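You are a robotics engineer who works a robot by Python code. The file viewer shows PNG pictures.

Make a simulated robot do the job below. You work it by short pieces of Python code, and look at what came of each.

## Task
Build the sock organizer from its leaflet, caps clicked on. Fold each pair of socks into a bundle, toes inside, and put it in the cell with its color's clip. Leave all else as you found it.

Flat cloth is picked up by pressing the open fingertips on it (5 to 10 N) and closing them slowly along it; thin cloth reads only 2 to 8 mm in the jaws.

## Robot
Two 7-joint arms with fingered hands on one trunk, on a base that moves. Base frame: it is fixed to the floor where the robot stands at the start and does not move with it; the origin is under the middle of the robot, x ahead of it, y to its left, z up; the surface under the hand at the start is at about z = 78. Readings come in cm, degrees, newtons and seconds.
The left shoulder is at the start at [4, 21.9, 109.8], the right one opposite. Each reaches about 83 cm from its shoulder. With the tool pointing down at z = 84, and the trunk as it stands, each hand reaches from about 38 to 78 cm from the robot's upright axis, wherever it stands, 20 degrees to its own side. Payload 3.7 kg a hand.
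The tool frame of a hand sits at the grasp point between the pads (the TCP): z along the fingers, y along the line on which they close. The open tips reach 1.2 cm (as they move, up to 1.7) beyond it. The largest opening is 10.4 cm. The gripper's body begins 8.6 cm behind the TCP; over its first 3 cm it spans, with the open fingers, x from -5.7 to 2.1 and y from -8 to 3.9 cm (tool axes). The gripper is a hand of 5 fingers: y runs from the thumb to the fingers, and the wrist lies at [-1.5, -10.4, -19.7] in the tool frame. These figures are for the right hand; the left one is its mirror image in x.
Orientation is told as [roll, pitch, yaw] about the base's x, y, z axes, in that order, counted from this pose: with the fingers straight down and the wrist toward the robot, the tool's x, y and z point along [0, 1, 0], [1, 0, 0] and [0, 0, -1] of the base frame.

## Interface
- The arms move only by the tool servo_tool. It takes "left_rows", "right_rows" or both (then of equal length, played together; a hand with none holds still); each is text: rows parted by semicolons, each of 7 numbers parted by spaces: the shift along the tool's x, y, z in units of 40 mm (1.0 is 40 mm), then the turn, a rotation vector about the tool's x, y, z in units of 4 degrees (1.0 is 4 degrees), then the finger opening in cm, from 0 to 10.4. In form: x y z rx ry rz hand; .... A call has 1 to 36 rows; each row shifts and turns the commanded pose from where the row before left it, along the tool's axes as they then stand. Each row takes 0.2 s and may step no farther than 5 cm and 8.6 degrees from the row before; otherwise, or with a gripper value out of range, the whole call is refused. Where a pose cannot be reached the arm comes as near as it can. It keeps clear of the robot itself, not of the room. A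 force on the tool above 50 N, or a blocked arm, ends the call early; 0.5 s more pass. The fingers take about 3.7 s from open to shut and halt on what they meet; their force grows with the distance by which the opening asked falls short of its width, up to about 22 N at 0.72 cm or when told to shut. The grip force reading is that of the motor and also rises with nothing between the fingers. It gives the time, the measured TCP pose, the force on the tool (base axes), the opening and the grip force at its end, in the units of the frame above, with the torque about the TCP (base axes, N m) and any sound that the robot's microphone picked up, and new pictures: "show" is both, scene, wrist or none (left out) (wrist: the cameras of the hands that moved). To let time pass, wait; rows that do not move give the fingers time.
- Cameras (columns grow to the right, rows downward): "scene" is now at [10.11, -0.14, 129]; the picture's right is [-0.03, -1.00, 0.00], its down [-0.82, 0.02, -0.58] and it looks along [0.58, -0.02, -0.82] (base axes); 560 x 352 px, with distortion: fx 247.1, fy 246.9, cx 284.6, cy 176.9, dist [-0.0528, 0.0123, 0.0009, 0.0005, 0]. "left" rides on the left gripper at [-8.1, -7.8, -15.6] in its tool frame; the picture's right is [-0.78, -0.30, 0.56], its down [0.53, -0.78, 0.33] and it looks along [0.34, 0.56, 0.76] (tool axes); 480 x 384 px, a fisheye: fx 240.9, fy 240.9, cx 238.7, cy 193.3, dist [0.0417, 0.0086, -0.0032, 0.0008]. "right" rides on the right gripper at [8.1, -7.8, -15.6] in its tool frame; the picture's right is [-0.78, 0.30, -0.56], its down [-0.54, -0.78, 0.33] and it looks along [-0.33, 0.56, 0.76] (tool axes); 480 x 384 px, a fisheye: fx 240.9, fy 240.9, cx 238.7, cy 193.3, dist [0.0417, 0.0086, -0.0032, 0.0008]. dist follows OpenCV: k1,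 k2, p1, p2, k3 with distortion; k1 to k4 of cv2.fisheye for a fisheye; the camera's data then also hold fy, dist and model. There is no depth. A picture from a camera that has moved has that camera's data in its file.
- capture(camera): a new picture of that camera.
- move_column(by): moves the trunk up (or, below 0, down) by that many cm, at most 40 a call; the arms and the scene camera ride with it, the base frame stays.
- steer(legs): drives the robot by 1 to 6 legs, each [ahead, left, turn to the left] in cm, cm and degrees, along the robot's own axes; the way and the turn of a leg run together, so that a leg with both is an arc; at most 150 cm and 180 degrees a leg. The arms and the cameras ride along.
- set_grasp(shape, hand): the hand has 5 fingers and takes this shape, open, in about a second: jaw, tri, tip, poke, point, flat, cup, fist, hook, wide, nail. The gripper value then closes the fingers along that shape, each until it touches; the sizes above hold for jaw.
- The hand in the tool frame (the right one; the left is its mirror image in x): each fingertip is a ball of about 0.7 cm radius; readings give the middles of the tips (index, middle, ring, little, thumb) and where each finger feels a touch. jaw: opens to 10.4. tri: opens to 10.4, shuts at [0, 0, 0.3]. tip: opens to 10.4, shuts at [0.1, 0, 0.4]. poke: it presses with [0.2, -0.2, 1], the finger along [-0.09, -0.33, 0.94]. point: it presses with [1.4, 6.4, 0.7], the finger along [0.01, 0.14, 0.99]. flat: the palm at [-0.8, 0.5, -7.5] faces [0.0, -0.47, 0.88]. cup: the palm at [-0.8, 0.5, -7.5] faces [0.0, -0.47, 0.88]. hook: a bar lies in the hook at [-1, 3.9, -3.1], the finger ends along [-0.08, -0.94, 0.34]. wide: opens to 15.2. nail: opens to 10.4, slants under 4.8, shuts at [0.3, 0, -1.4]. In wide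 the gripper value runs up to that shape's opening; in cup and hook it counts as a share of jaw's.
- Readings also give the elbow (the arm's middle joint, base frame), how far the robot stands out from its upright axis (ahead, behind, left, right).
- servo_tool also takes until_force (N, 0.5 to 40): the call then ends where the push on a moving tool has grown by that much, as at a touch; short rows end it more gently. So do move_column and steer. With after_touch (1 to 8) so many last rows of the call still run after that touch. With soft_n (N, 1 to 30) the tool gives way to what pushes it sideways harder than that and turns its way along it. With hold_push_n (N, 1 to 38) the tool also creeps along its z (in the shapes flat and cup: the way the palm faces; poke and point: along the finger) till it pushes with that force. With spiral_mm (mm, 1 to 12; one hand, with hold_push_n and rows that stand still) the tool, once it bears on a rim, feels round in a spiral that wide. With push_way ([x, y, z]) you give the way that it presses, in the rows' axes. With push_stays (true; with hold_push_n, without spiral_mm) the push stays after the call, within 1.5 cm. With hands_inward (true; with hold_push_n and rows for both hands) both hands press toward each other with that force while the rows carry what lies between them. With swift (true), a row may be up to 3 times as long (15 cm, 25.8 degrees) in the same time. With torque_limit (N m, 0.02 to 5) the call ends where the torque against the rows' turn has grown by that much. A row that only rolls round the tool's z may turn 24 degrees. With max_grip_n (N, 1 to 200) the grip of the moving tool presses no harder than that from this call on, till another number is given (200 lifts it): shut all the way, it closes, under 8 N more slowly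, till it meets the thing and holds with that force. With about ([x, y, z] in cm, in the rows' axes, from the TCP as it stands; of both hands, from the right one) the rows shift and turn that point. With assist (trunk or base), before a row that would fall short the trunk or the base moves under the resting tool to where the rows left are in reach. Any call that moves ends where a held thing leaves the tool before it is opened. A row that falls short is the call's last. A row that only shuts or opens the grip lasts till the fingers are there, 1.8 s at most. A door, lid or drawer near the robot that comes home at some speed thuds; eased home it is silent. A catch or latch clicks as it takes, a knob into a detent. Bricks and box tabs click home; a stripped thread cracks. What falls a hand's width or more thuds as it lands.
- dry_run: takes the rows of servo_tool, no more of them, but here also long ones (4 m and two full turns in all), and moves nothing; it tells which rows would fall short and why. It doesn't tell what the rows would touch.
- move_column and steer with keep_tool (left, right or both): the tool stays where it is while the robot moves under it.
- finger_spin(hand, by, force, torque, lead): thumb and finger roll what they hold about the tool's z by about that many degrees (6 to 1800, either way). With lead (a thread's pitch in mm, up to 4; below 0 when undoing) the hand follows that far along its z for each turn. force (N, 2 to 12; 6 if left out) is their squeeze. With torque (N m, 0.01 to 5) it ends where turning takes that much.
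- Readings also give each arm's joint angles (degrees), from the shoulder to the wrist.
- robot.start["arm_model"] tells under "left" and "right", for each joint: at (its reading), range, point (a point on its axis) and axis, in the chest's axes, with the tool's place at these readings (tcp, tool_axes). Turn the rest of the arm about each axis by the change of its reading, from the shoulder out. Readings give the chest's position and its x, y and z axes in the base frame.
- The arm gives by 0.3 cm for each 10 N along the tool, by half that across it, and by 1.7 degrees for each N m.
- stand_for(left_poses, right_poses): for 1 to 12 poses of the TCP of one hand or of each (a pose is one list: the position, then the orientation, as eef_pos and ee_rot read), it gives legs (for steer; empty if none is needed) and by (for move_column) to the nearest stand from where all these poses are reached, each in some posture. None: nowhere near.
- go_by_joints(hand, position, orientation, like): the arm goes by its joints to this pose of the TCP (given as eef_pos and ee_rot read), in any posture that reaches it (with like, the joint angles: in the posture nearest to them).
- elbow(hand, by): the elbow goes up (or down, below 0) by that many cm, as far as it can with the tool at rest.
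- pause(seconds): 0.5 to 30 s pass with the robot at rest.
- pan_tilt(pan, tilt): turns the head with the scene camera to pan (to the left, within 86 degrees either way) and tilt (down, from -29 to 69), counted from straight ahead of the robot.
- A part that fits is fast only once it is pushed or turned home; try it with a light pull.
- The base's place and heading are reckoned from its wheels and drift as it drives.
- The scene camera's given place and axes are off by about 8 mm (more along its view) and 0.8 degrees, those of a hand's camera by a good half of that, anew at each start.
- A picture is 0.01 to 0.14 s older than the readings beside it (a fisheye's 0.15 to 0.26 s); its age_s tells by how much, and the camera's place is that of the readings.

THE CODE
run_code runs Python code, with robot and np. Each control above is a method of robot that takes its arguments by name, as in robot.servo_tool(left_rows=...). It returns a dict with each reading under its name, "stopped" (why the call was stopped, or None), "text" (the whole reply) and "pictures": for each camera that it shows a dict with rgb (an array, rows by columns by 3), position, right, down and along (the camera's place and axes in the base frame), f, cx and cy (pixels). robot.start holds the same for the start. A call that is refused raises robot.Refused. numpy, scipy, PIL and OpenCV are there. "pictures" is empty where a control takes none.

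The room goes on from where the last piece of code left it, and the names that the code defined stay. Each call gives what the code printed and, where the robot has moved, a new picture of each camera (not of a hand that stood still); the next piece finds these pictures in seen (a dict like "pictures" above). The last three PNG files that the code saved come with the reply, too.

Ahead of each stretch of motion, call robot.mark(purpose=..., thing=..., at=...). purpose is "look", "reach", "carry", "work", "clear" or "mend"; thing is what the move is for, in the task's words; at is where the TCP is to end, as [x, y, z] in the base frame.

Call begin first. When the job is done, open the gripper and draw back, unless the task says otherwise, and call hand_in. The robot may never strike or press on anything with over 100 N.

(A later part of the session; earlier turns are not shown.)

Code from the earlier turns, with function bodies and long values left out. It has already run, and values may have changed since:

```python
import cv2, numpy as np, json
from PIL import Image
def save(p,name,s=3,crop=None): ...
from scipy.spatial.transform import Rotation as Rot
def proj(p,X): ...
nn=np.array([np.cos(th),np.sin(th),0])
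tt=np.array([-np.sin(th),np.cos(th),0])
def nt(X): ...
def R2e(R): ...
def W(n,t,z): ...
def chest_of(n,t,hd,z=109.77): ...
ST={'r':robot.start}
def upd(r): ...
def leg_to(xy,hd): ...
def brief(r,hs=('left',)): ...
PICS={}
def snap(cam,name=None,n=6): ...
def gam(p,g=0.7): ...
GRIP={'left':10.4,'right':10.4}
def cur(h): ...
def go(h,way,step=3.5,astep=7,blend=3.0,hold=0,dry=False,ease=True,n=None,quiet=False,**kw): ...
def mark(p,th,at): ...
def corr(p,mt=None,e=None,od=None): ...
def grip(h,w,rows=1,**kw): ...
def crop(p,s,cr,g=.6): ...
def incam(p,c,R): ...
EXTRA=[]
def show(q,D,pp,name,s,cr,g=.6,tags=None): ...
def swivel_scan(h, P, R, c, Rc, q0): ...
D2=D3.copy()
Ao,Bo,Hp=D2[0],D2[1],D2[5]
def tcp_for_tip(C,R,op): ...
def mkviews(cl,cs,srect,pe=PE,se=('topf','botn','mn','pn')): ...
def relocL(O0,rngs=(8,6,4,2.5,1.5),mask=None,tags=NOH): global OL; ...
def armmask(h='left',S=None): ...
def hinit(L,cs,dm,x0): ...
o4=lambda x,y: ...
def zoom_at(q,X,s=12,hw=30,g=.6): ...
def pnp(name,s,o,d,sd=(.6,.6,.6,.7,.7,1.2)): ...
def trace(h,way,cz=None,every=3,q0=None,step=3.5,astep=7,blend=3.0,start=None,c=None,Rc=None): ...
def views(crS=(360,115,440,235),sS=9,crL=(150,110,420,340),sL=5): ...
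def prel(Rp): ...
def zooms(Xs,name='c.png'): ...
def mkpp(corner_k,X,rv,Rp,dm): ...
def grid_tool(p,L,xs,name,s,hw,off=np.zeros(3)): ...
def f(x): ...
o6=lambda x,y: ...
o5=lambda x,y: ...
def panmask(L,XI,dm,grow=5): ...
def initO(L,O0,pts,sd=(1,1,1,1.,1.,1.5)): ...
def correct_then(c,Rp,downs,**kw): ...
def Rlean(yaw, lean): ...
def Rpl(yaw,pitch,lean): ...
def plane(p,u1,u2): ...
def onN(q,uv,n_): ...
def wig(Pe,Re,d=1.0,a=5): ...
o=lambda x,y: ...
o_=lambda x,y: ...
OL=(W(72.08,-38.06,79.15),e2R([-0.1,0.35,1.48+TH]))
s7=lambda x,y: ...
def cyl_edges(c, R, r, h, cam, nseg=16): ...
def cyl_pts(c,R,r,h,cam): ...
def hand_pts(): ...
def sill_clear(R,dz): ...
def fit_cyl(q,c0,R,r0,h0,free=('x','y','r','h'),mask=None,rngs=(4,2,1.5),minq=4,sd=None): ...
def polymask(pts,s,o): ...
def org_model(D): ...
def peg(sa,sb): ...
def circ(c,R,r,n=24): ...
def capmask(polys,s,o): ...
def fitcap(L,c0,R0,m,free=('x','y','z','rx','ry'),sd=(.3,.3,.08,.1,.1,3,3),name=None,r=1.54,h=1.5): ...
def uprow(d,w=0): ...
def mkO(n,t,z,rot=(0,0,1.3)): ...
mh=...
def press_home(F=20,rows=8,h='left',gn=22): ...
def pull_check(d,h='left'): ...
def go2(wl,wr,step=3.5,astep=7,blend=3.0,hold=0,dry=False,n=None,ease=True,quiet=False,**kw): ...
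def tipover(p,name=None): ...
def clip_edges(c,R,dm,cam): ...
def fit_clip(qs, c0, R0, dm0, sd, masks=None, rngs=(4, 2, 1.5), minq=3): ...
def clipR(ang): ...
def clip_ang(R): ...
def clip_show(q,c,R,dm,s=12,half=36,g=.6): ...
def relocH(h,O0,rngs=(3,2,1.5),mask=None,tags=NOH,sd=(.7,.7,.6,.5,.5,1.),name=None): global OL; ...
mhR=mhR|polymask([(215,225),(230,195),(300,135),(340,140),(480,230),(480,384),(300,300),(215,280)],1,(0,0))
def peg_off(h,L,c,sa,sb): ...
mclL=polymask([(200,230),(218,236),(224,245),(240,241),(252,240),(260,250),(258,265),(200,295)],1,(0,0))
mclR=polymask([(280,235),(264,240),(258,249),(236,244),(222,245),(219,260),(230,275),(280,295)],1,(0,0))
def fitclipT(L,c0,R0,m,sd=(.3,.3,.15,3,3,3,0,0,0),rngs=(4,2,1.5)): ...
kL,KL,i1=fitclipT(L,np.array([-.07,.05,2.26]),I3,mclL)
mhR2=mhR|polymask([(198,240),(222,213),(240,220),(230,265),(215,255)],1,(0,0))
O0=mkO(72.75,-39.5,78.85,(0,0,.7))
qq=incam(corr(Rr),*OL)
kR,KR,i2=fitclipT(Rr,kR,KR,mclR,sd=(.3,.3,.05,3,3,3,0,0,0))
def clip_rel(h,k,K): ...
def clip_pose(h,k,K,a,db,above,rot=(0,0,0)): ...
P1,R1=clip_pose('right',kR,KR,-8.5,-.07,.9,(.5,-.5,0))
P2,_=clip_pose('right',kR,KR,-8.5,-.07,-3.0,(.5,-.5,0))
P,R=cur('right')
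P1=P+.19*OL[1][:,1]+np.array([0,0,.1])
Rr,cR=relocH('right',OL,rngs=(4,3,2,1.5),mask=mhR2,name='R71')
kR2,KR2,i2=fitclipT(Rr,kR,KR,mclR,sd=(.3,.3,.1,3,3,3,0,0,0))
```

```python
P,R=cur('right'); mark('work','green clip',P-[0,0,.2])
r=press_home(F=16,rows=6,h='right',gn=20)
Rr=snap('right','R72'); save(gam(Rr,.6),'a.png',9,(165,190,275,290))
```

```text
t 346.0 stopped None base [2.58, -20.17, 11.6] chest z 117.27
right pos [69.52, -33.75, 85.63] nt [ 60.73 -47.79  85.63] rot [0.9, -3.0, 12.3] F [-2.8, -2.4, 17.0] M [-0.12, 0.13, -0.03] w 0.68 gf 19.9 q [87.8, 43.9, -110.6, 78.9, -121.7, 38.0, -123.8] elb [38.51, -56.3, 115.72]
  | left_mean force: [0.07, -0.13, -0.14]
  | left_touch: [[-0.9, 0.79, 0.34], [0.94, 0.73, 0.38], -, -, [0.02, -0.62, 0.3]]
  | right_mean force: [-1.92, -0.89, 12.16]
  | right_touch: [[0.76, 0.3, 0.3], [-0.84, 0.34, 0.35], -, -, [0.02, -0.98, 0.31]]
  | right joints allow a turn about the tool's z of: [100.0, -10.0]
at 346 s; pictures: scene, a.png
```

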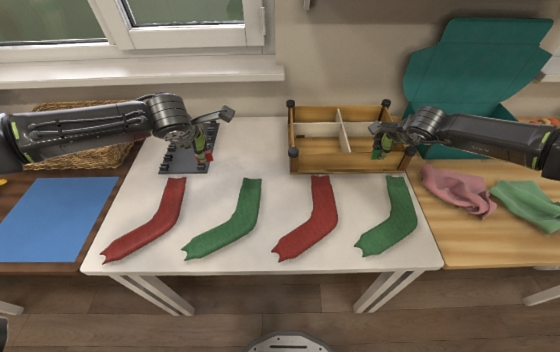

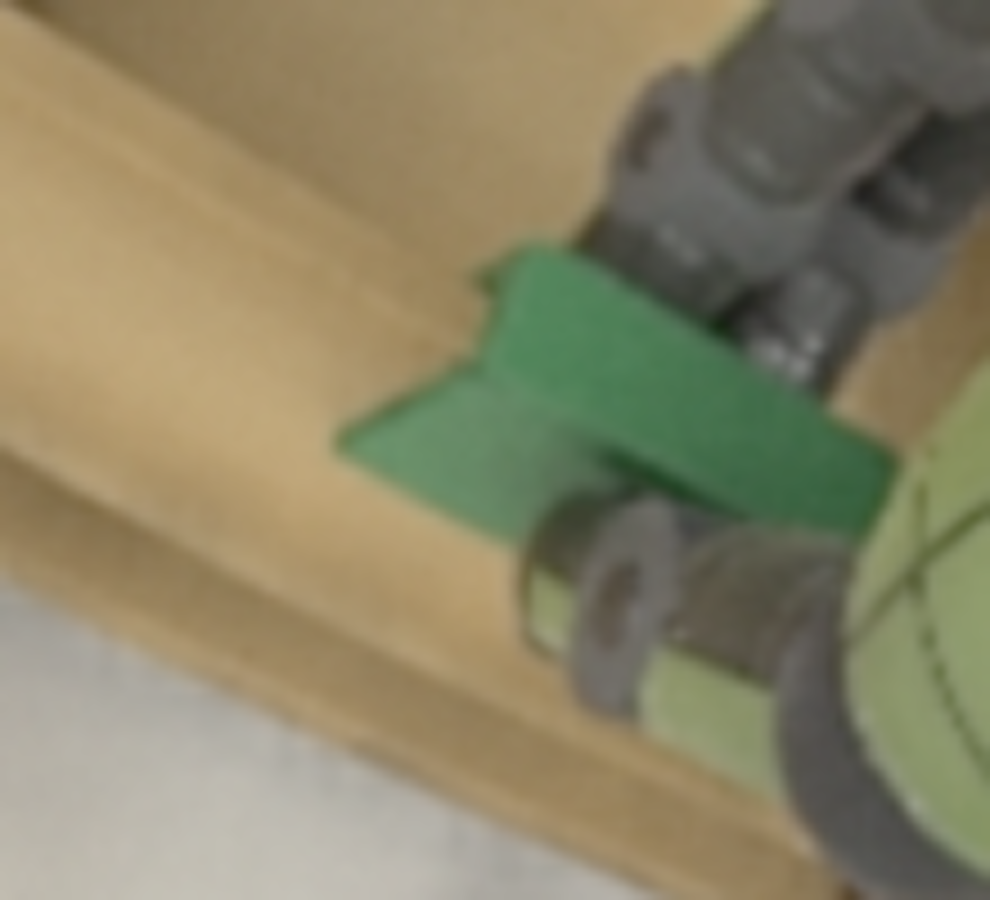

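```python
P,R=cur('right'); up=R.T@np.array([0,0,1.])
mark('clear','green clip',P+[0,0,5])
r=upd(robot.servo_tool(right_rows='%.4f %.4f %.4f 0 0 0 0;'%tuple(up*.5/4)*2+'0 0 0 0 0 0 3.2',max_grip_n=12)); GRIP['right']=3.2; brief(r,('right',))
L=snap('left','L72'); kL,KL,i1=fitclipT(L,kL,KL,mclL,sd=(.3,.3,.05,3,3,3,0,0,0)); Image.fromarray(i1).save('a.png')
OL=mkO(73.0,-39.2,79.3,(0,0,.8))
PL2,RL2=clip_pose('left',kL,KL,8.5,0,1.8); print(nt(PL2),R2e(RL2))
PR,RR=cur('right'); PL,RL=cur('left')
wr=[(PR+[0,0,5],RR,3.5),(W(54,-56,95),Rpl(0,0,0),4),(W(48,-60,96),Rpl(0,0,0),5)]
wl=[(W(57,-12,93),Rpl(8,0,0),0),(W(60,-27,92.5),RL2,0),(PL2,RL2,0)]
rr=go2(wl,wr,dry=True); trace('left',wl+[(PL2-[0,0,4.5],RL2,0)],every=4);
```

```text
t 347.9 stopped None base [2.59, -20.16, 11.6] chest z 117.26
right pos [69.46, -33.8, 85.62] nt [ 60.67 -47.82  85.62] rot [0.8, -2.6, 12.4] F [0.0, 0.4, 0.0] M [-0.06, 0.01, 0.0] w 3.13 gf 0.2 q [88.2, 44.4, -110.6, 79.8, -121.7, 38.6, -123.9] elb [38.4, -56.51, 115.81]
  | left_touch: [[-0.89, 0.76, 0.34], [0.9, 0.7, 0.34], -, -, [0.08, -0.63, 0.23]]
  | right joints allow a turn about the tool's z of: [100.0, -10.0]
clip n 30 rms 0.15 [-0.08  0.39  2.23] [ 1.3  1.3 -4.8]
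[ 60.08 -30.71  90.4 ] [-1.26 -1.36  8.32]
12 every row is in reach
left fingertips at the last pose, as now bent (base frame): [[66.6, -17.8, 90.1], [66.2, -16.1, 90.0], [64.3, -14.6, 96.9], [63.9, -13.5, 97.4], [64.1, -17.3, 90.0]]
right fingertips at the last pose, as now bent (base frame): [[61.7, -47.0, 95.6], [62.2, -48.7, 95.6], [59.6, -50.9, 101.8], [59.7, -52.2, 102.4], [57.3, -48.9, 95.7]]
0 [54.  1. 92.] [  94   45 -106  101   53  -68   83] err 0.00 mg 41
4 [ 57. -12.  93.] [  93   25 -103   89   55  -70   83] err 0.01 mg 44
8 [ 60. -26.  92.] [  90    5 -101   68   58  -63   73] err 0.02 mg 28
12 [ 60. -31.  86.] [  82   -7 -104   51   55  -57   72] err 0.00 mg 16
at 348 s; pictures: scene, right, a.png
```

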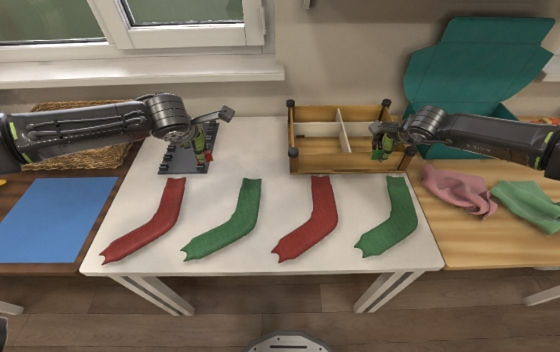

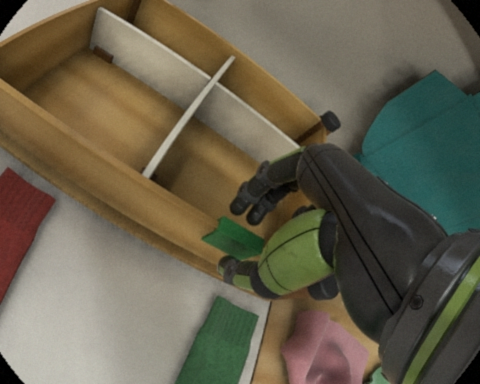

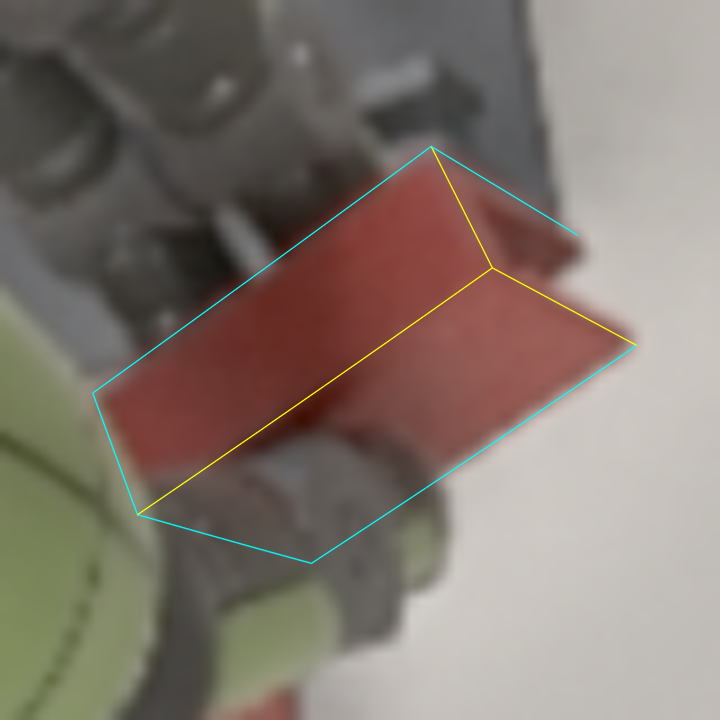

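```python
mark('carry','red clip',PL2)
r=go2(wl,wr,step=3.0,astep=6,hold=2)
mh2=mh|polymask([(215,235),(255,208),(280,230),(262,262),(240,265)],1,(0,0))
L=snap('left','L73'); save(gam(L,.6),'a.png',2)
L,cL=relocH('left',OL,rngs=(5,4,3,2,1.5),mask=mh2,name='L73')
qq=incam(corr(L),*OL); im=show(qq,D2,None,'b.png',3,(130,20,480,330))
kL,KL,i2=fitclipT(L,kL,KL,mclL,sd=(.3,.3,.05,3,3,3,0,0,0)); Image.fromarray(i2).save('a.png'); clip_rel('left',kL,KL);
```

```text
t 351.9 stopped None base [2.59, -20.16, 11.6] chest z 117.23
left pos [65.3, -17.14, 90.33] nt [ 60.15 -30.66  90.33] rot [-1.1, -1.4, 8.4] F [0.1, -0.5, 0.0] M [0.08, 0.01, 0.04] w 0.9 gf 12.1 q [85.3, -4.6, -97.9, 56.1, 54.5, -62.4, 69.9] elb [33.49, 4.0, 114.39]
right pos [59.66, -48.45, 95.99] nt [ 47.97 -60.05  95.99] rot [0.1, -0.1, 12.3] F [0.1, 0.4, 0.1] M [-0.06, 0.02, -0.01] w 4.86 gf 0.1 q [103.7, 76.9, -108.4, 105.2, -108.8, 52.1, -145.0] elb [25.59, -68.89, 118.8]
  | left_mean force: [-0.12, -0.36, 0.12]
  | left_touch: [[-0.91, 0.79, 0.22], [0.92, 0.78, 0.43], -, -, [-0.02, -0.55, 0.32]]
  | right_mean force: [0.01, 0.3, 0.03]
  | left joints allow a turn about the tool's z of: [70.0, -30.0]
  | right joints allow a turn about the tool's z of: [330.0, -10.0]
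v0o n271 rms0.32
view shifts [[0.28, 0.01, 0.12, -0.13, 1.05, 0.13]]
org [ 73.   -38.92  79.18] [ 1.05 -0.13  0.67]
clip n 31 rms 0.17 [0.01 0.38 2.23] [ 1.4  1.8 -4.5]
clip in org: a 8.51  b+Bo 0.07  above wall 1.73 rot [ 0.1 -0.4  0.1] wall top z 86.39
at 352 s; pictures: scene, right, left, b.png, a.png
```

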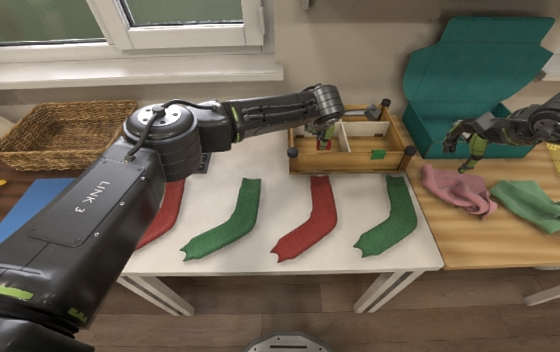

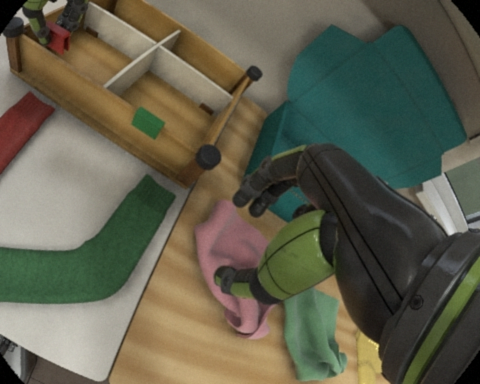

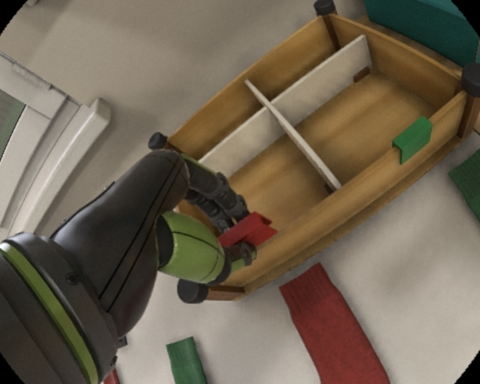

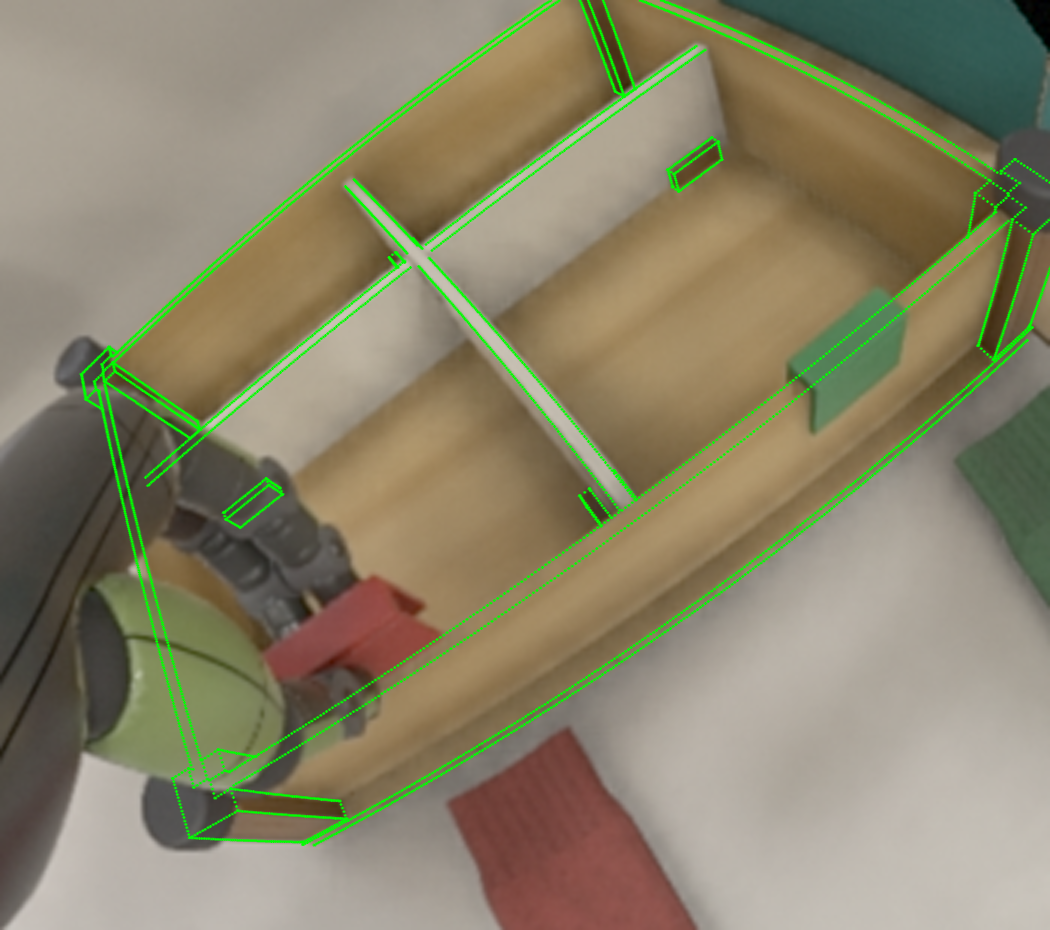

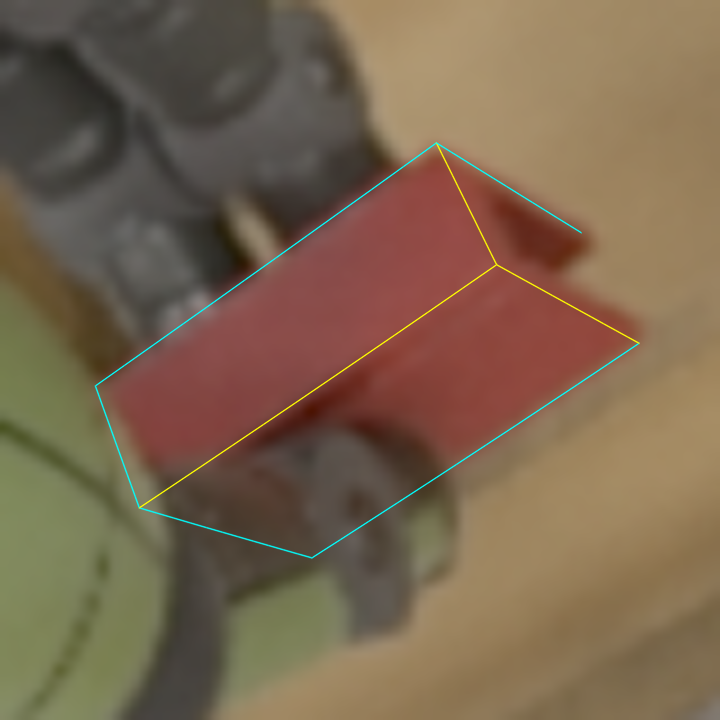

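```python
P,R=cur('left')
P1=P-.08*OL[1][:,1]-[0,0,1.0]; P2=P1-[0,0,4.0]
mark('work','red clip',P2+[0,0,.7])
r=go('left',[(P1,R,0),(P2,R,0)],step=.5,blend=.3,until_force=3.5,hold=1)
L,cL=relocH('left',OL,rngs=(4,3,2,1.5),mask=mh2,name='L74')
kL2,KL2,i2=fitclipT(L,kL,KL,mclL,sd=(.3,.3,.05,3,3,3,0,0,0)); clip_rel('left',kL2,KL2)
save(gam(L,.6),'a.png',9,(205,190,315,290))
```

```text
t 354.9 stopped stopped in row 12 (left hand): the force on the tool changed by as much as was asked; the commanded pose now lies on the row's line, as far along as the tool got base [2.59, -20.16, 11.6] chest z 117.34
left pos [65.2, -17.18, 86.2] nt [ 60.04 -30.68  86.2 ] rot [-1.1, -1.4, 8.4] F [-0.2, 0.1, 0.7] M [0.05, -0.05, 0.01] w 0.9 gf 11.6 q [77.2, -5.4, -92.0, 53.0, 45.2, -62.0, 67.9] elb [32.89, 3.4, 110.39]
  | left_touch: [[-1.01, 0.79, 0.26], [0.93, 0.71, 0.42], -, -, [-0.01, -0.63, 0.37]]
  | left joints allow a turn about the tool's z of: [70.0, -30.0]
  | stopped in row 12 (left hand): the force on the tool changed by as much as was asked; the commanded pose now lies on the row's line, as far along as the tool got
v0o n215 rms0.38
view shifts [[-0.23, -0.15, -0.1, 0.04, 0.1, -0.06]]
org [ 72.86 -39.15  79.27] [ 1.15 -0.09  0.73]
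clip n 30 rms 0.13 [-0.17  0.39  2.23] [ 1.2 -1.4 -2.2]
clip in org: a 8.48  b+Bo 0.10  above wall -2.52 rot [-0.  -3.6  2.5] wall top z 86.5
at 355 s; pictures: scene, left, a.png
```

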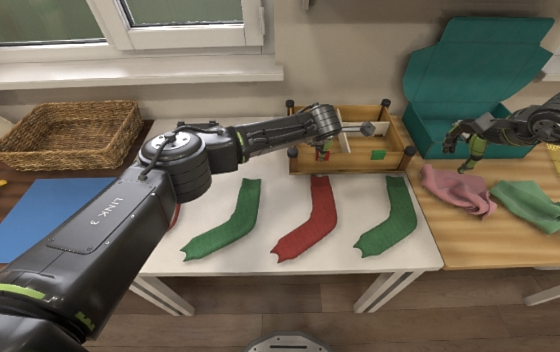

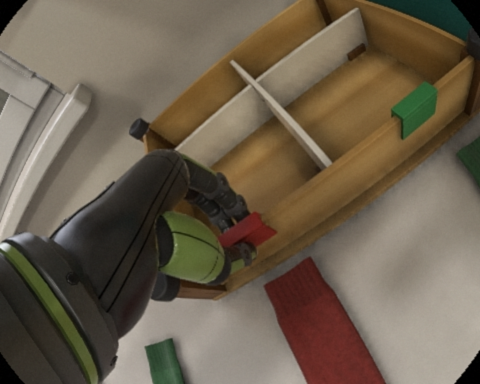

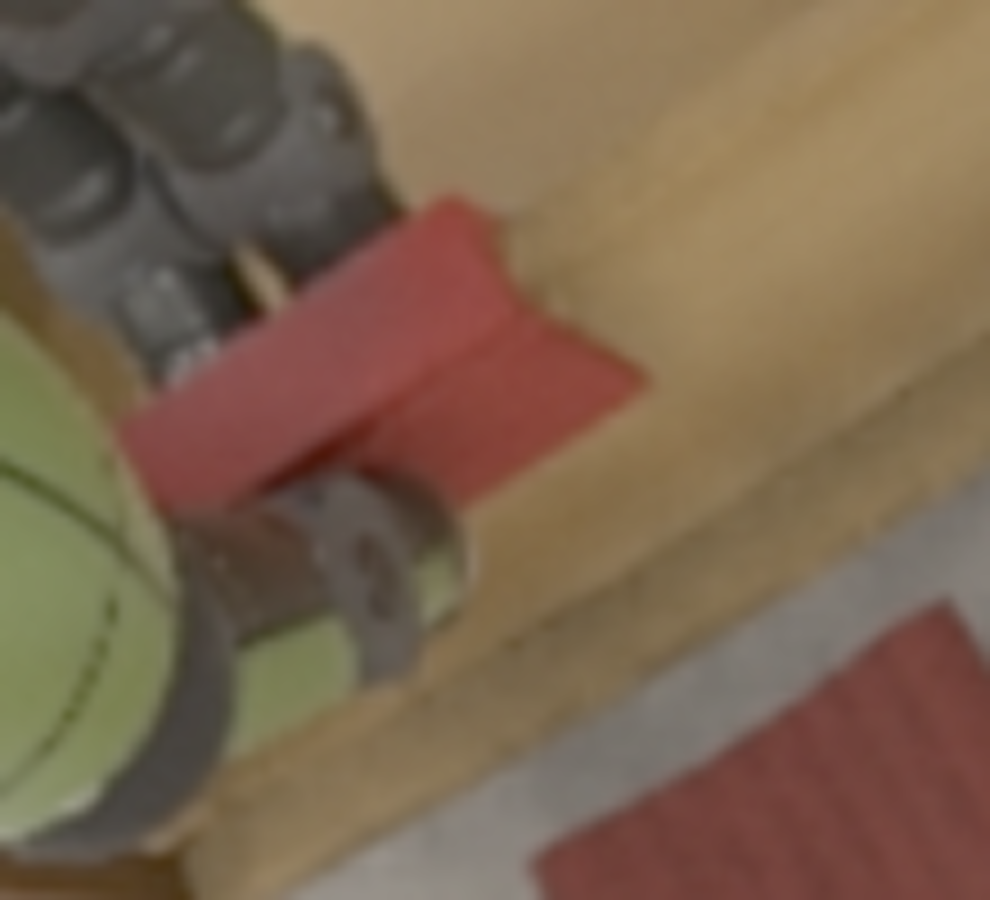

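```python
def orthoT(p,name,z,n0,n1,t0,t1,s=12,grid=5,g=.7,ret=False):
    ns=n1-(np.arange(int((n1-n0)*s))+.5)/s; ts=t1-(np.arange(int((t1-t0)*s))+.5)/s
    N,T=np.meshgrid(ns,ts,indexing='ij'); X=N[...,None]*nn+T[...,None]*tt+np.array([0,0,z])
    uv=proj(p,X).astype(np.float32)
    im=cv2.remap(np.ascontiguousarray(gam(p,g)),uv[...,0],uv[...,1],cv2.INTER_CUBIC); raw=im.copy()
    if grid:
        ov=im.copy()
        for x in np.arange(np.ceil(n0/grid)*grid,n1,grid):
            r=int((n1-x)*s); cv2.line(ov,(0,r),(im.shape[1],r),(0,0,255),1)
            for I in (im,ov): cv2.putText(I,'%g'%x,(2,r-2),0,.45,(0,0,0),1)
        for y in np.arange(np.ceil(t0/grid)*grid,t1,grid):
            c=int((t1-y)*s); cv2.line(ov,(c,0),(c,im.shape[0]),(0,0,255),1)
            for I in (im,ov): cv2.putText(I,'%g'%y,(c+2,12),0,.45,(0,0,0),1)
        im=cv2.addWeighted(im,.7,ov,.3,0)
    if name: Image.fromarray(im).save(name)
    return raw if ret else im
orthoT(corr(PICS['S55']),'a.png',77.9,25,65,-62,32,s=15)
Image.fromarray(np.hstack([orthoT(corr(PICS['L55']),None,78.6,25,62,-15,10,s=22),orthoT(corr(PICS['R55']),None,78.1,25,62,-38,-13,s=22)])).save('b.png')
Image.fromarray(np.hstack([crop(PICS['R67'],5,(0,0,130,140),.6),crop(PICS['L57'],5,(270,160,400,300),.6)])).save('c.png')
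```

```text
at 355 s; pictures: a.png, b.png, c.png
```

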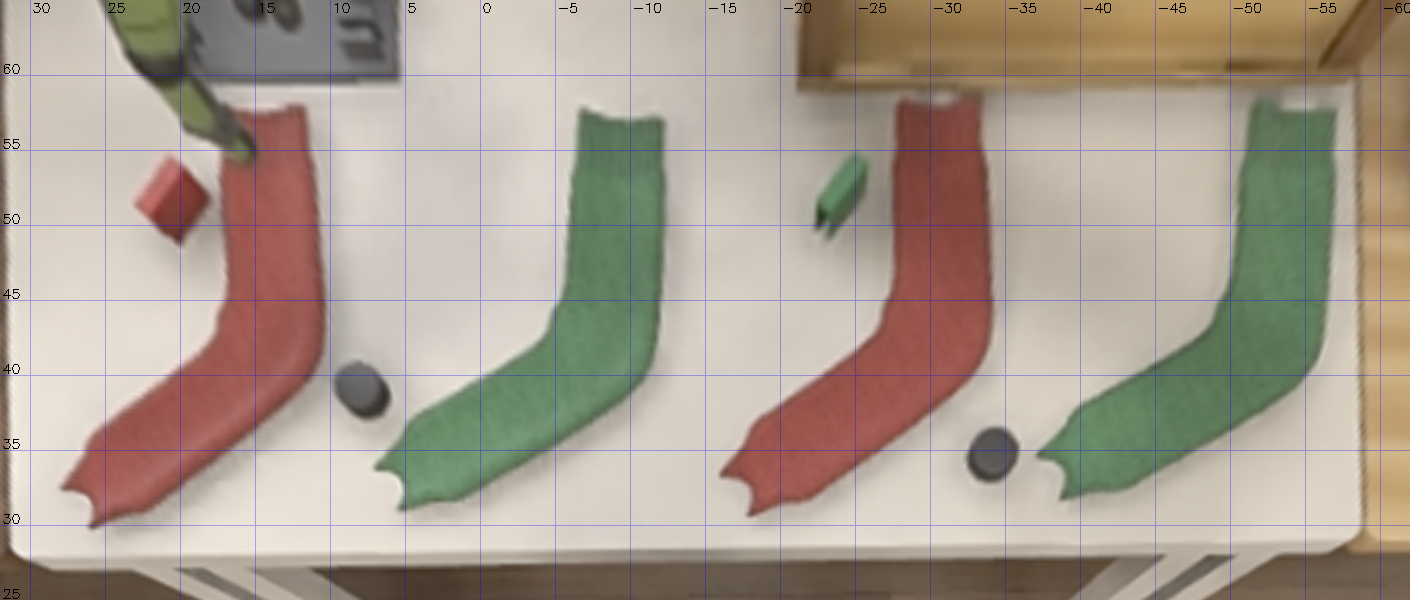

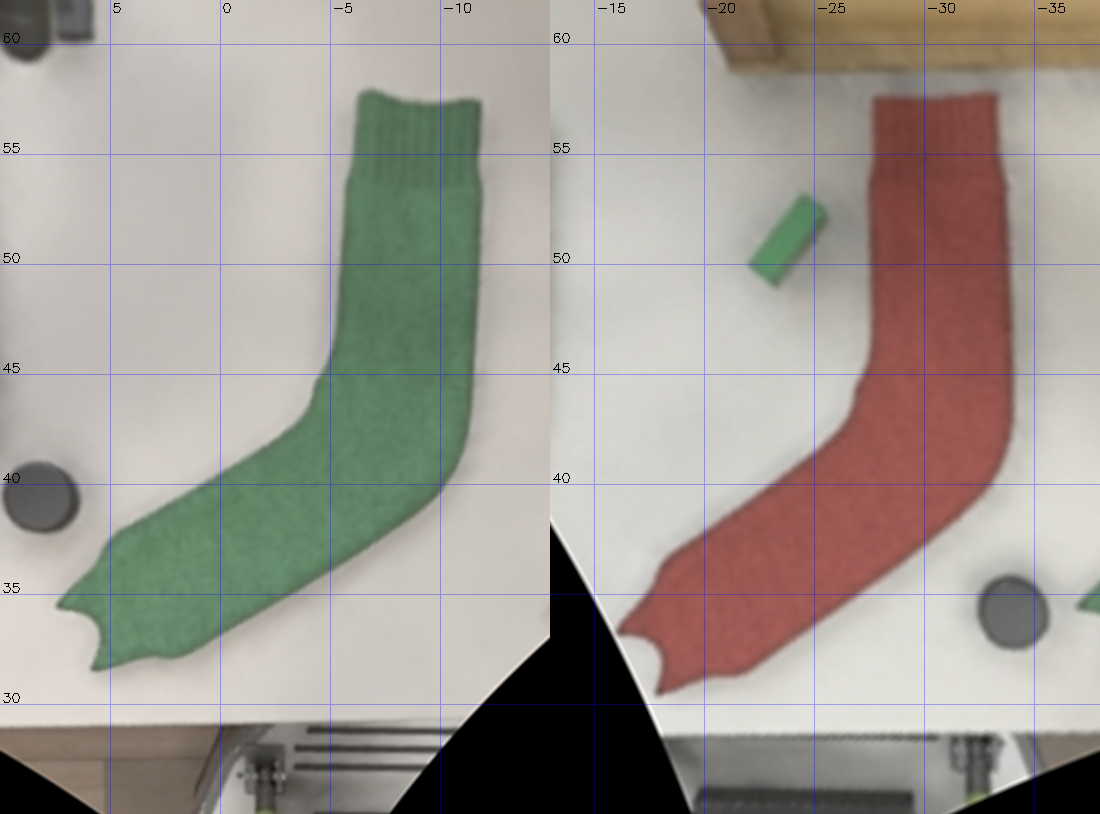

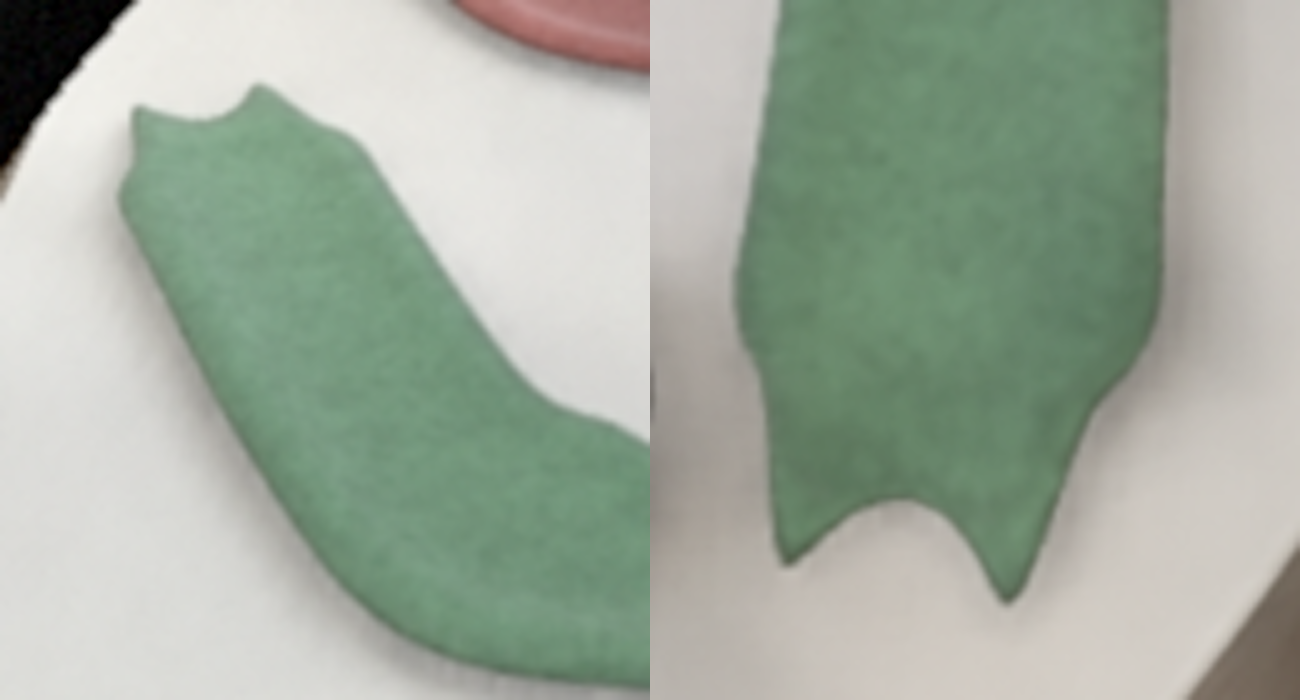

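```python
r=ST['r']; qL=np.array(r['left_joint angles']); qR=np.array(r['right_joint angles'])
def scan(st,cz,lst):
    c,Rc=chest_of(st[0],st[1],st[2] if len(st)>2 else 0,cz); print('stand',st,cz)
    for h,nm,p,y in lst:
        q0=[80,20,-100,70,50,-50,0] if h=='left' else [60,50,-80,110,-120,50,-130]
        R=Rpl(*y) if isinstance(y,tuple) else Rpl(y,0,0)
        print('  ',h,nm,y,swivel_scan(h,W(*p),R,c,Rc,q0))
for st,cz in (((1,-41),111),((0,-42),108),((1,-42),117)):
    scan(st,cz,[('left','cuff',(54,-53.6,79),-88),('right','toe',(35.2,-41,79),34),('left','cuffup',(54,-53.6,91),-88),('right','toeup',(35.2,-41,91),34)])
for st,cz in (((1,-20),111),((1,-15),111),((-2,-18),111)):
    scan(st,cz,[('left','cuff',(53.5,-9,79),-86),('right','toe',(34.8,3.3,79),35),('right','gcell',(68,-47.8,81),0),('left','rcuff',(54,-30.4,79),-88),('right','rtoe',(34,-19.7,79),38)])
```

```text
stand (1, -41) 111
   left cuff -88 ([76, 0, -90, 52, 105, -53, -46], np.float64(23.1), np.float64(0.0))
   right toe 34 ([86, 25, -115, 130, -150, 67, -91], np.float64(13.8), np.float64(0.0))
   left cuffup -88 ([89, 2, -90, 58, 111, -59, -38], np.float64(25.4), np.float64(0.0))
   right toeup 34 ([103, 27, -103, 136, -125, 70, -96], np.float64(8.1), np.float64(0.0))
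stand (0, -42) 108
   left cuff -88 ([79, 1, -90, 53, 108, -55, -46], np.float64(24.4), np.float64(0.0))
   right toe 34 ([91, 23, -113, 130, -143, 67, -92], np.float64(14.2), np.float64(0.0))
   left cuffup -88 ([93, 3, -90, 56, 115, -62, -40], np.float64(25.7), np.float64(0.0))
   right toeup 34 ([108, 26, -101, 133, -117, 68, -99], np.float64(11.2), np.float64(0.0))
stand (1, -42) 117
   left cuff -88 ([70, -1, -90, 46, 105, -50, -53], np.float64(21.7), np.float64(0.0))
   right toe 34 ([81, 20, -122, 123, -159, 64, -86], np.float64(5.2), np.float64(0.0))
   left cuffup -88 ([83, 4, -90, 59, 107, -56, -41], np.float64(26.7), np.float64(0.0))
   right toeup 34 ([95, 24, -110, 133, -137, 69, -91], np.float64(10.8), np.float64(0.0))
stand (1, -20) 111
   left cuff -86 ([71, 36, -82, 76, 106, -59, -56], np.float64(55.7), np.float64(0.0))
   right toe 35 ([68, -14, -96, 91, -147, 79, -105], np.float64(9.1), np.float64(0.0))
   right gcell 0 ([88, 37, -108, 65, -107, 41, -140], np.float64(32.5), np.float64(0.0))
   left rcuff -88 ([76, 4, -90, 56, 105, -53, -45], np.float64(27.1), np.float64(0.0))
   right rtoe 38 ([82, 26, -112, 132, -150, 68, -97], np.float64(12.4), np.float64(0.0))
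stand (1, -15) 111
   left cuff -86 ([72, 30, -84, 75, 104, -57, -51], np.float64(53.0), np.float64(0.0))
   right toe 35 ([76, -6, -102, 102, -143, 76, -97], np.float64(16.7), np.float64(0.0))
   right gcell 0 ([91, 40, -114, 61, -97, 36, -149], np.float64(22.8), np.float64(0.0))
   left rcuff -88 ([76, -6, -90, 46, 105, -53, -47], np.float64(17.4), np.float64(0.0))
   right rtoe 38 ([64, 41, -94, 136, -151, 71, -116], np.float64(7.7), np.float64(0.0))
stand (-2, -18) 111
   left cuff -86 ([72, 29, -82, 66, 108, -61, -60], np.float64(51.9), np.float64(0.0))
   right toe 35 ([71, -10, -97, 91, -144, 74, -106], np.float64(13.3), np.float64(0.0))
   right gcell 0 ([89, 32, -113, 50, -92, 37, -153], np.float64(18.6), np.float64(0.0))
   left rcuff -88 ([77, -6, -90, 37, 111, -56, -56], np.float64(17.2), np.float64(0.0))
   right rtoe 38 ([76, 34, -104, 129, -148, 65, -109], np.float64(15.4), np.float64(0.0))
at 355 s; pictures: none, as the robot has not moved
```

```python
mark('clear','red clip',W(60,-30.7,92))
r=grip('left',3.2,max_grip_n=22)
PL,RL=cur('left'); PR,RR=cur('right')
RcL=Rpl(-90,0,0); RtR=Rpl(33,0,0)
wl=[(PL+[0,0,5.5],RL,3.3),(W(52.0,-31.9,97),RcL,3.3)]
wr=[(W(33.4,-19.2,97),RtR,3.6)]
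trace('left',wl,every=4); trace('right',wr,every=4)
rr=go2(wl,wr,dry=True)
```

```text
t 356.4 stopped None base [2.59, -20.16, 11.6] chest z 117.34
left pos [65.19, -17.18, 86.16] nt [ 60.03 -30.67  86.16] rot [-1.2, -1.4, 8.4] F [-0.3, -0.2, -0.3] M [0.04, -0.07, 0.03] w 3.17 gf 0.1 q [77.2, -5.4, -92.0, 53.0, 45.1, -61.9, 68.0] elb [32.89, 3.4, 110.39]
  | left_mean force: [-0.23, -0.11, -0.02]
  | right_mean force: [0.0, 0.16, 0.13]
  | left joints allow a turn about the tool's z of: [70.0, -30.0]
  tips [[-0.8, 2.29, 0.34], [0.86, 2.28, 0.41], [2.49, -0.74, -5.55], [3.55, -0.82, -6.23], [-0.06, -2.35, 0.23]]
0 [ 60. -31.  87.] [ 78  -5 -91  54  46 -63  67] err 0.00 mg 18
4 [ 58. -31.  93.] [ 83   2 -88  64  55 -60  50] err 0.01 mg 25
8 [ 56. -31.  94.] [ 82   6 -83  67  72 -55  14] err 0.02 mg 29
12 [ 53. -32.  96.] [ 81   5 -76  61  90 -62 -25] err 0.03 mg 28
15 [ 52. -32.  97.] [ 81   2 -73  55  97 -69 -41] err 0.01 mg 25
0 [ 48. -59.  96.] [ 103   76 -109  107 -110   52 -143] err 0.01 mg 29
4 [ 43. -47.  96.] [ 103   71 -108  124 -118   57 -129] err 0.01 mg 20
8 [ 39. -35.  97.] [ 102   54 -105  133 -123   63 -113] err 0.01 mg 11
12 [ 34. -22.  97.] [ 100   31 -101  133 -125   70 -100] err 0.01 mg 11
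14 [ 33. -19.  97.] [ 100   25 -100  132 -125   71  -98] err 0.00 mg 12
16 every row is in reach
left fingertips at the last pose, as now bent (base frame): [[57.3, -22.5, 96.7], [58.9, -22.2, 96.7], [59.8, -18.9, 102.7], [60.9, -18.6, 103.3], [57.0, -17.8, 96.8]]
right fingertips at the last pose, as now bent (base frame): [[38.3, -8.7, 96.6], [39.6, -9.9, 96.6], [38.0, -13.8, 102.6], [38.8, -14.7, 103.2], [34.4, -13.9, 96.7]]
at 356 s; pictures: scene, left
```

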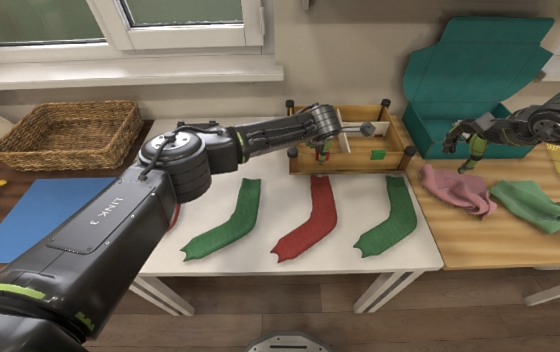

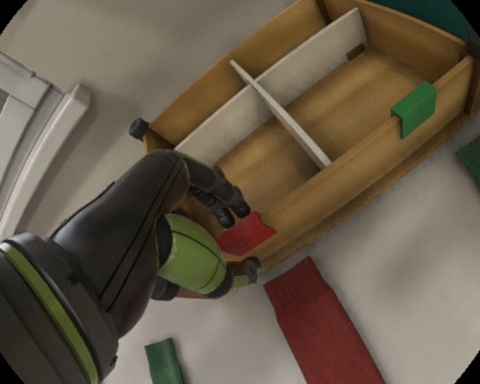

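```python
wr=[(W(38,-45,94),Rpl(12,0,0),4),(W(33.4,-19.2,93),RtR,3.6)]
wl=[(PL+[0,0,5.5],RL,3.3),(W(51.5,-31.9,96),RcL,3.3)]
mark('reach','green sock',W(53.5,-53.6,89))
r=go2(wl,wr,step=3.8,astep=7.5)
leg=leg_to(W(0,-42,0),ST['r']['robot x, y, heading'][2]+.7); print(leg)
r=upd(robot.steer(legs=[leg])); brief(r,())
r=upd(robot.move_column(by=-7)); brief(r,('left','right'))
S=snap('scene','S75'); L=snap('left','L75'); Rr=snap('right','R75')
save(gam(L,.6),'a.png',2); save(gam(Rr,.6),'b.png',2); save(gam(S,.8),'c.png',2)
```

```text
t 359.8 stopped None base [2.59, -20.16, 11.6] chest z 117.34
left pos [57.09, -20.19, 96.09] nt [ 51.48 -31.89  96.09] rot [0.0, -0.1, -77.8] F [-0.3, -0.2, -0.2] M [0.03, -0.03, 0.03] w 3.2 gf 0.0 q [81.1, 2.9, -75.4, 57.8, 97.6, -67.4, -39.9] elb [32.81, 8.1, 112.91]
right pos [36.73, -11.61, 93.08] nt [ 33.41 -19.17  93.08] rot [0.1, -0.1, 45.3] F [0.1, 0.2, 0.2] M [-0.04, 0.02, 0.02] w 3.6 gf 0.0 q [93.8, 24.9, -103.8, 131.6, -133.3, 70.7, -96.5] elb [42.01, -46.3, 118.91]
  | left joints allow a turn about the tool's z of: [30.0, -140.0]
  | right joints allow a turn about the tool's z of: [130.0, -40.0]
[1.8969919805051336, -21.739965421515073, 0.6999999999999993]
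t 362.0 stopped None base [8.85, -40.96, 12.0] chest z 117.32
t 363.4 stopped None base [8.84, -40.96, 12.0] chest z 110.19
left pos [63.48, -40.49, 89.11] nt [ 53.4  -53.08  89.11] rot [0.0, -0.1, -77.3] F [-0.5, -0.1, 0.0] M [0.01, -0.06, 0.04] w 3.2 gf 0.1 q [81.4, 2.8, -75.7, 57.4, 98.1, -67.3, -40.0] elb [38.98, -12.41, 105.99]
right pos [43.08, -31.99, 86.11] nt [ 35.28 -40.43  86.11] rot [0.1, -0.1, 45.7] F [-0.2, 0.2, 0.1] M [-0.04, -0.01, 0.0] w 3.6 gf 0.0 q [94.1, 24.9, -103.7, 131.5, -132.9, 70.7, -96.7] elb [48.6, -66.7, 111.92]
at 363 s; pictures: scene, right, left, a.png, b.png, c.png
```

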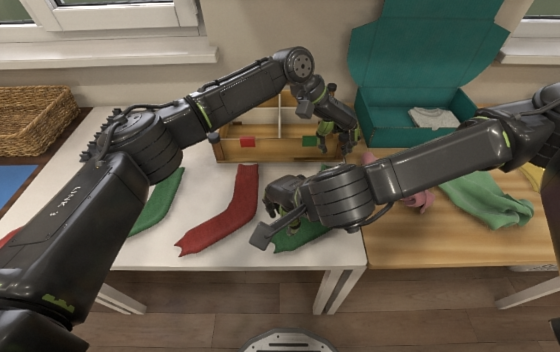

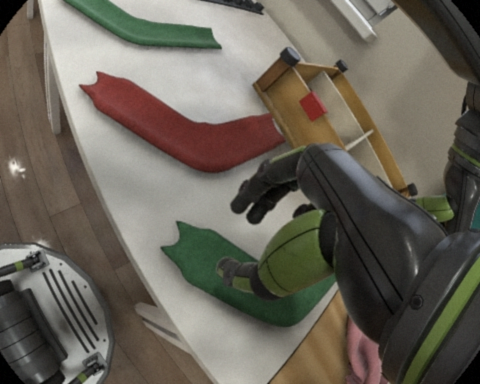

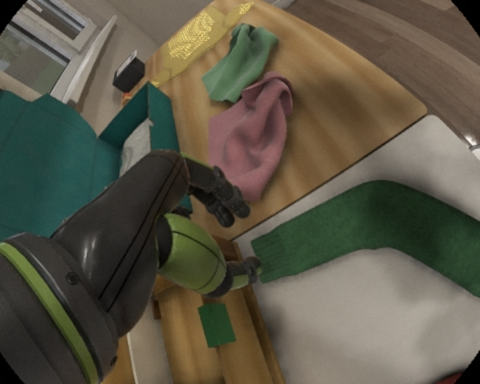

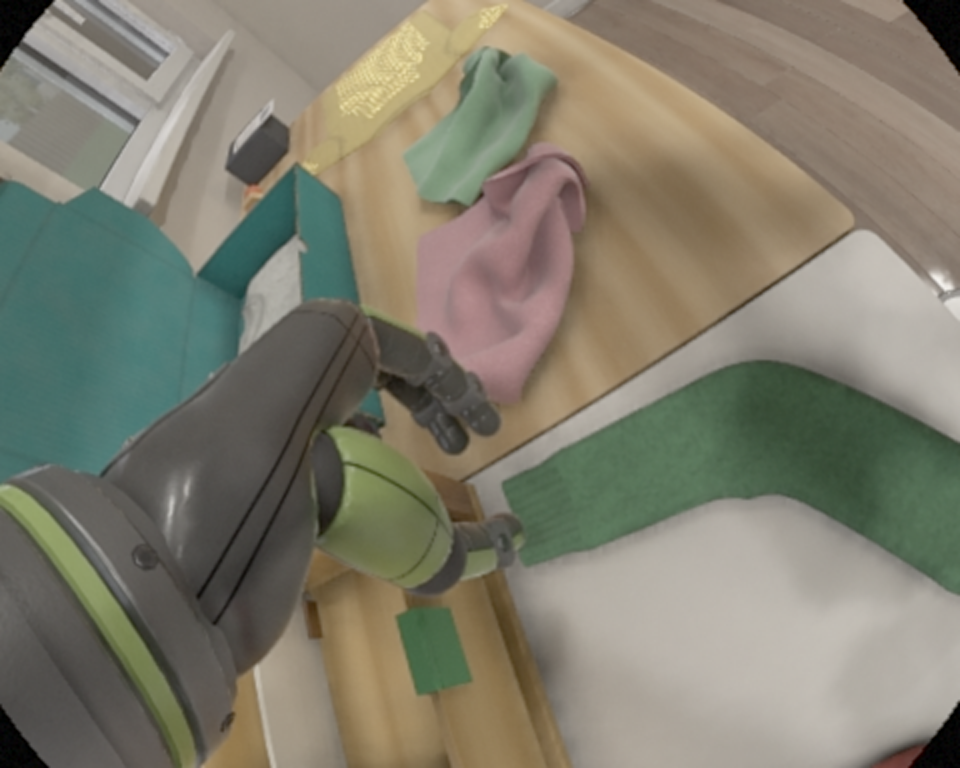

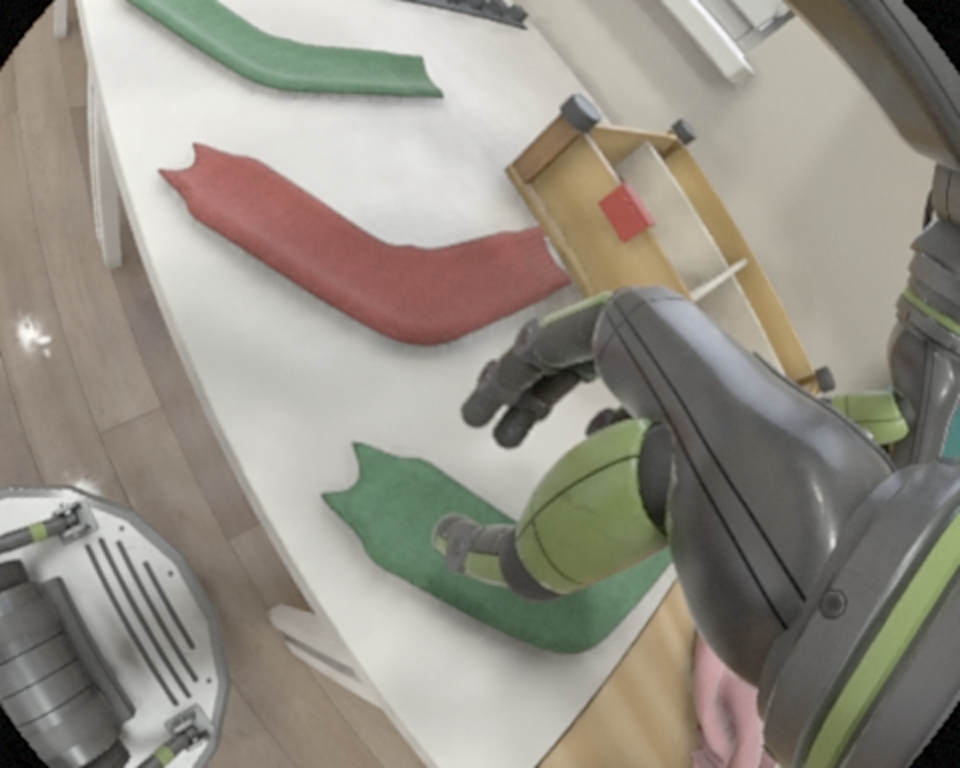

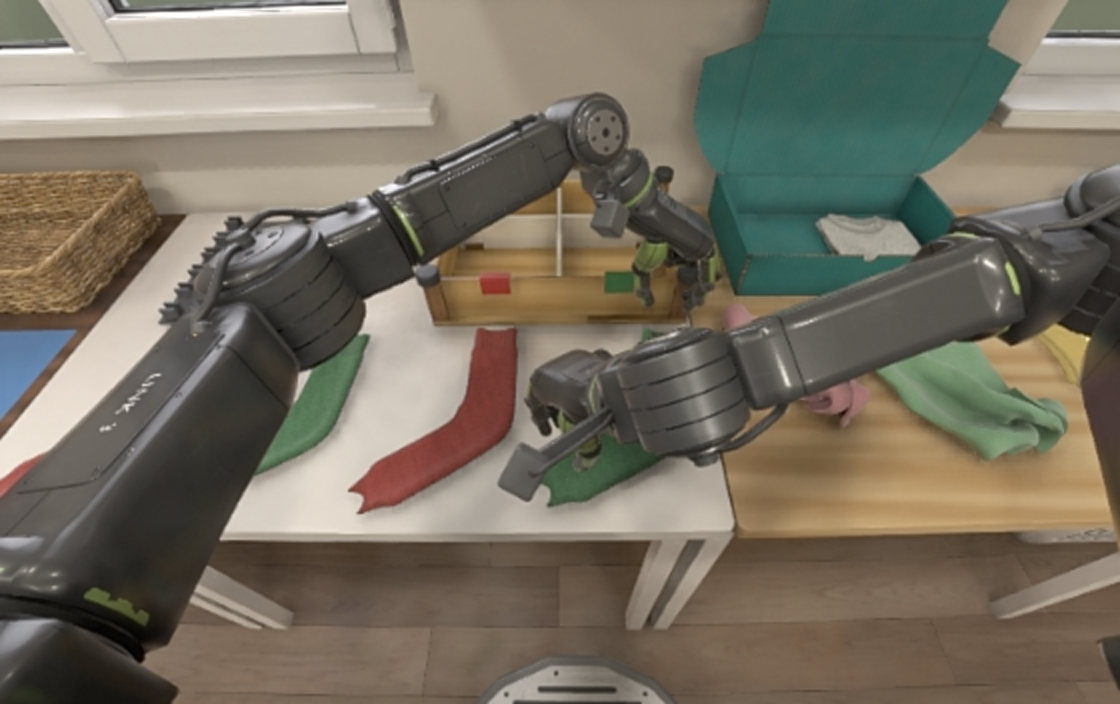

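```python
a=orthoT(corr(L),None,78.9,38,66,-64,-42,s=26); b=orthoT(corr(Rr),None,78.1,26,54,-56,-34,s=26)
Image.fromarray(np.hstack([a,b])).save('a.png')
```

```text
at 363 s; pictures: a.png
```

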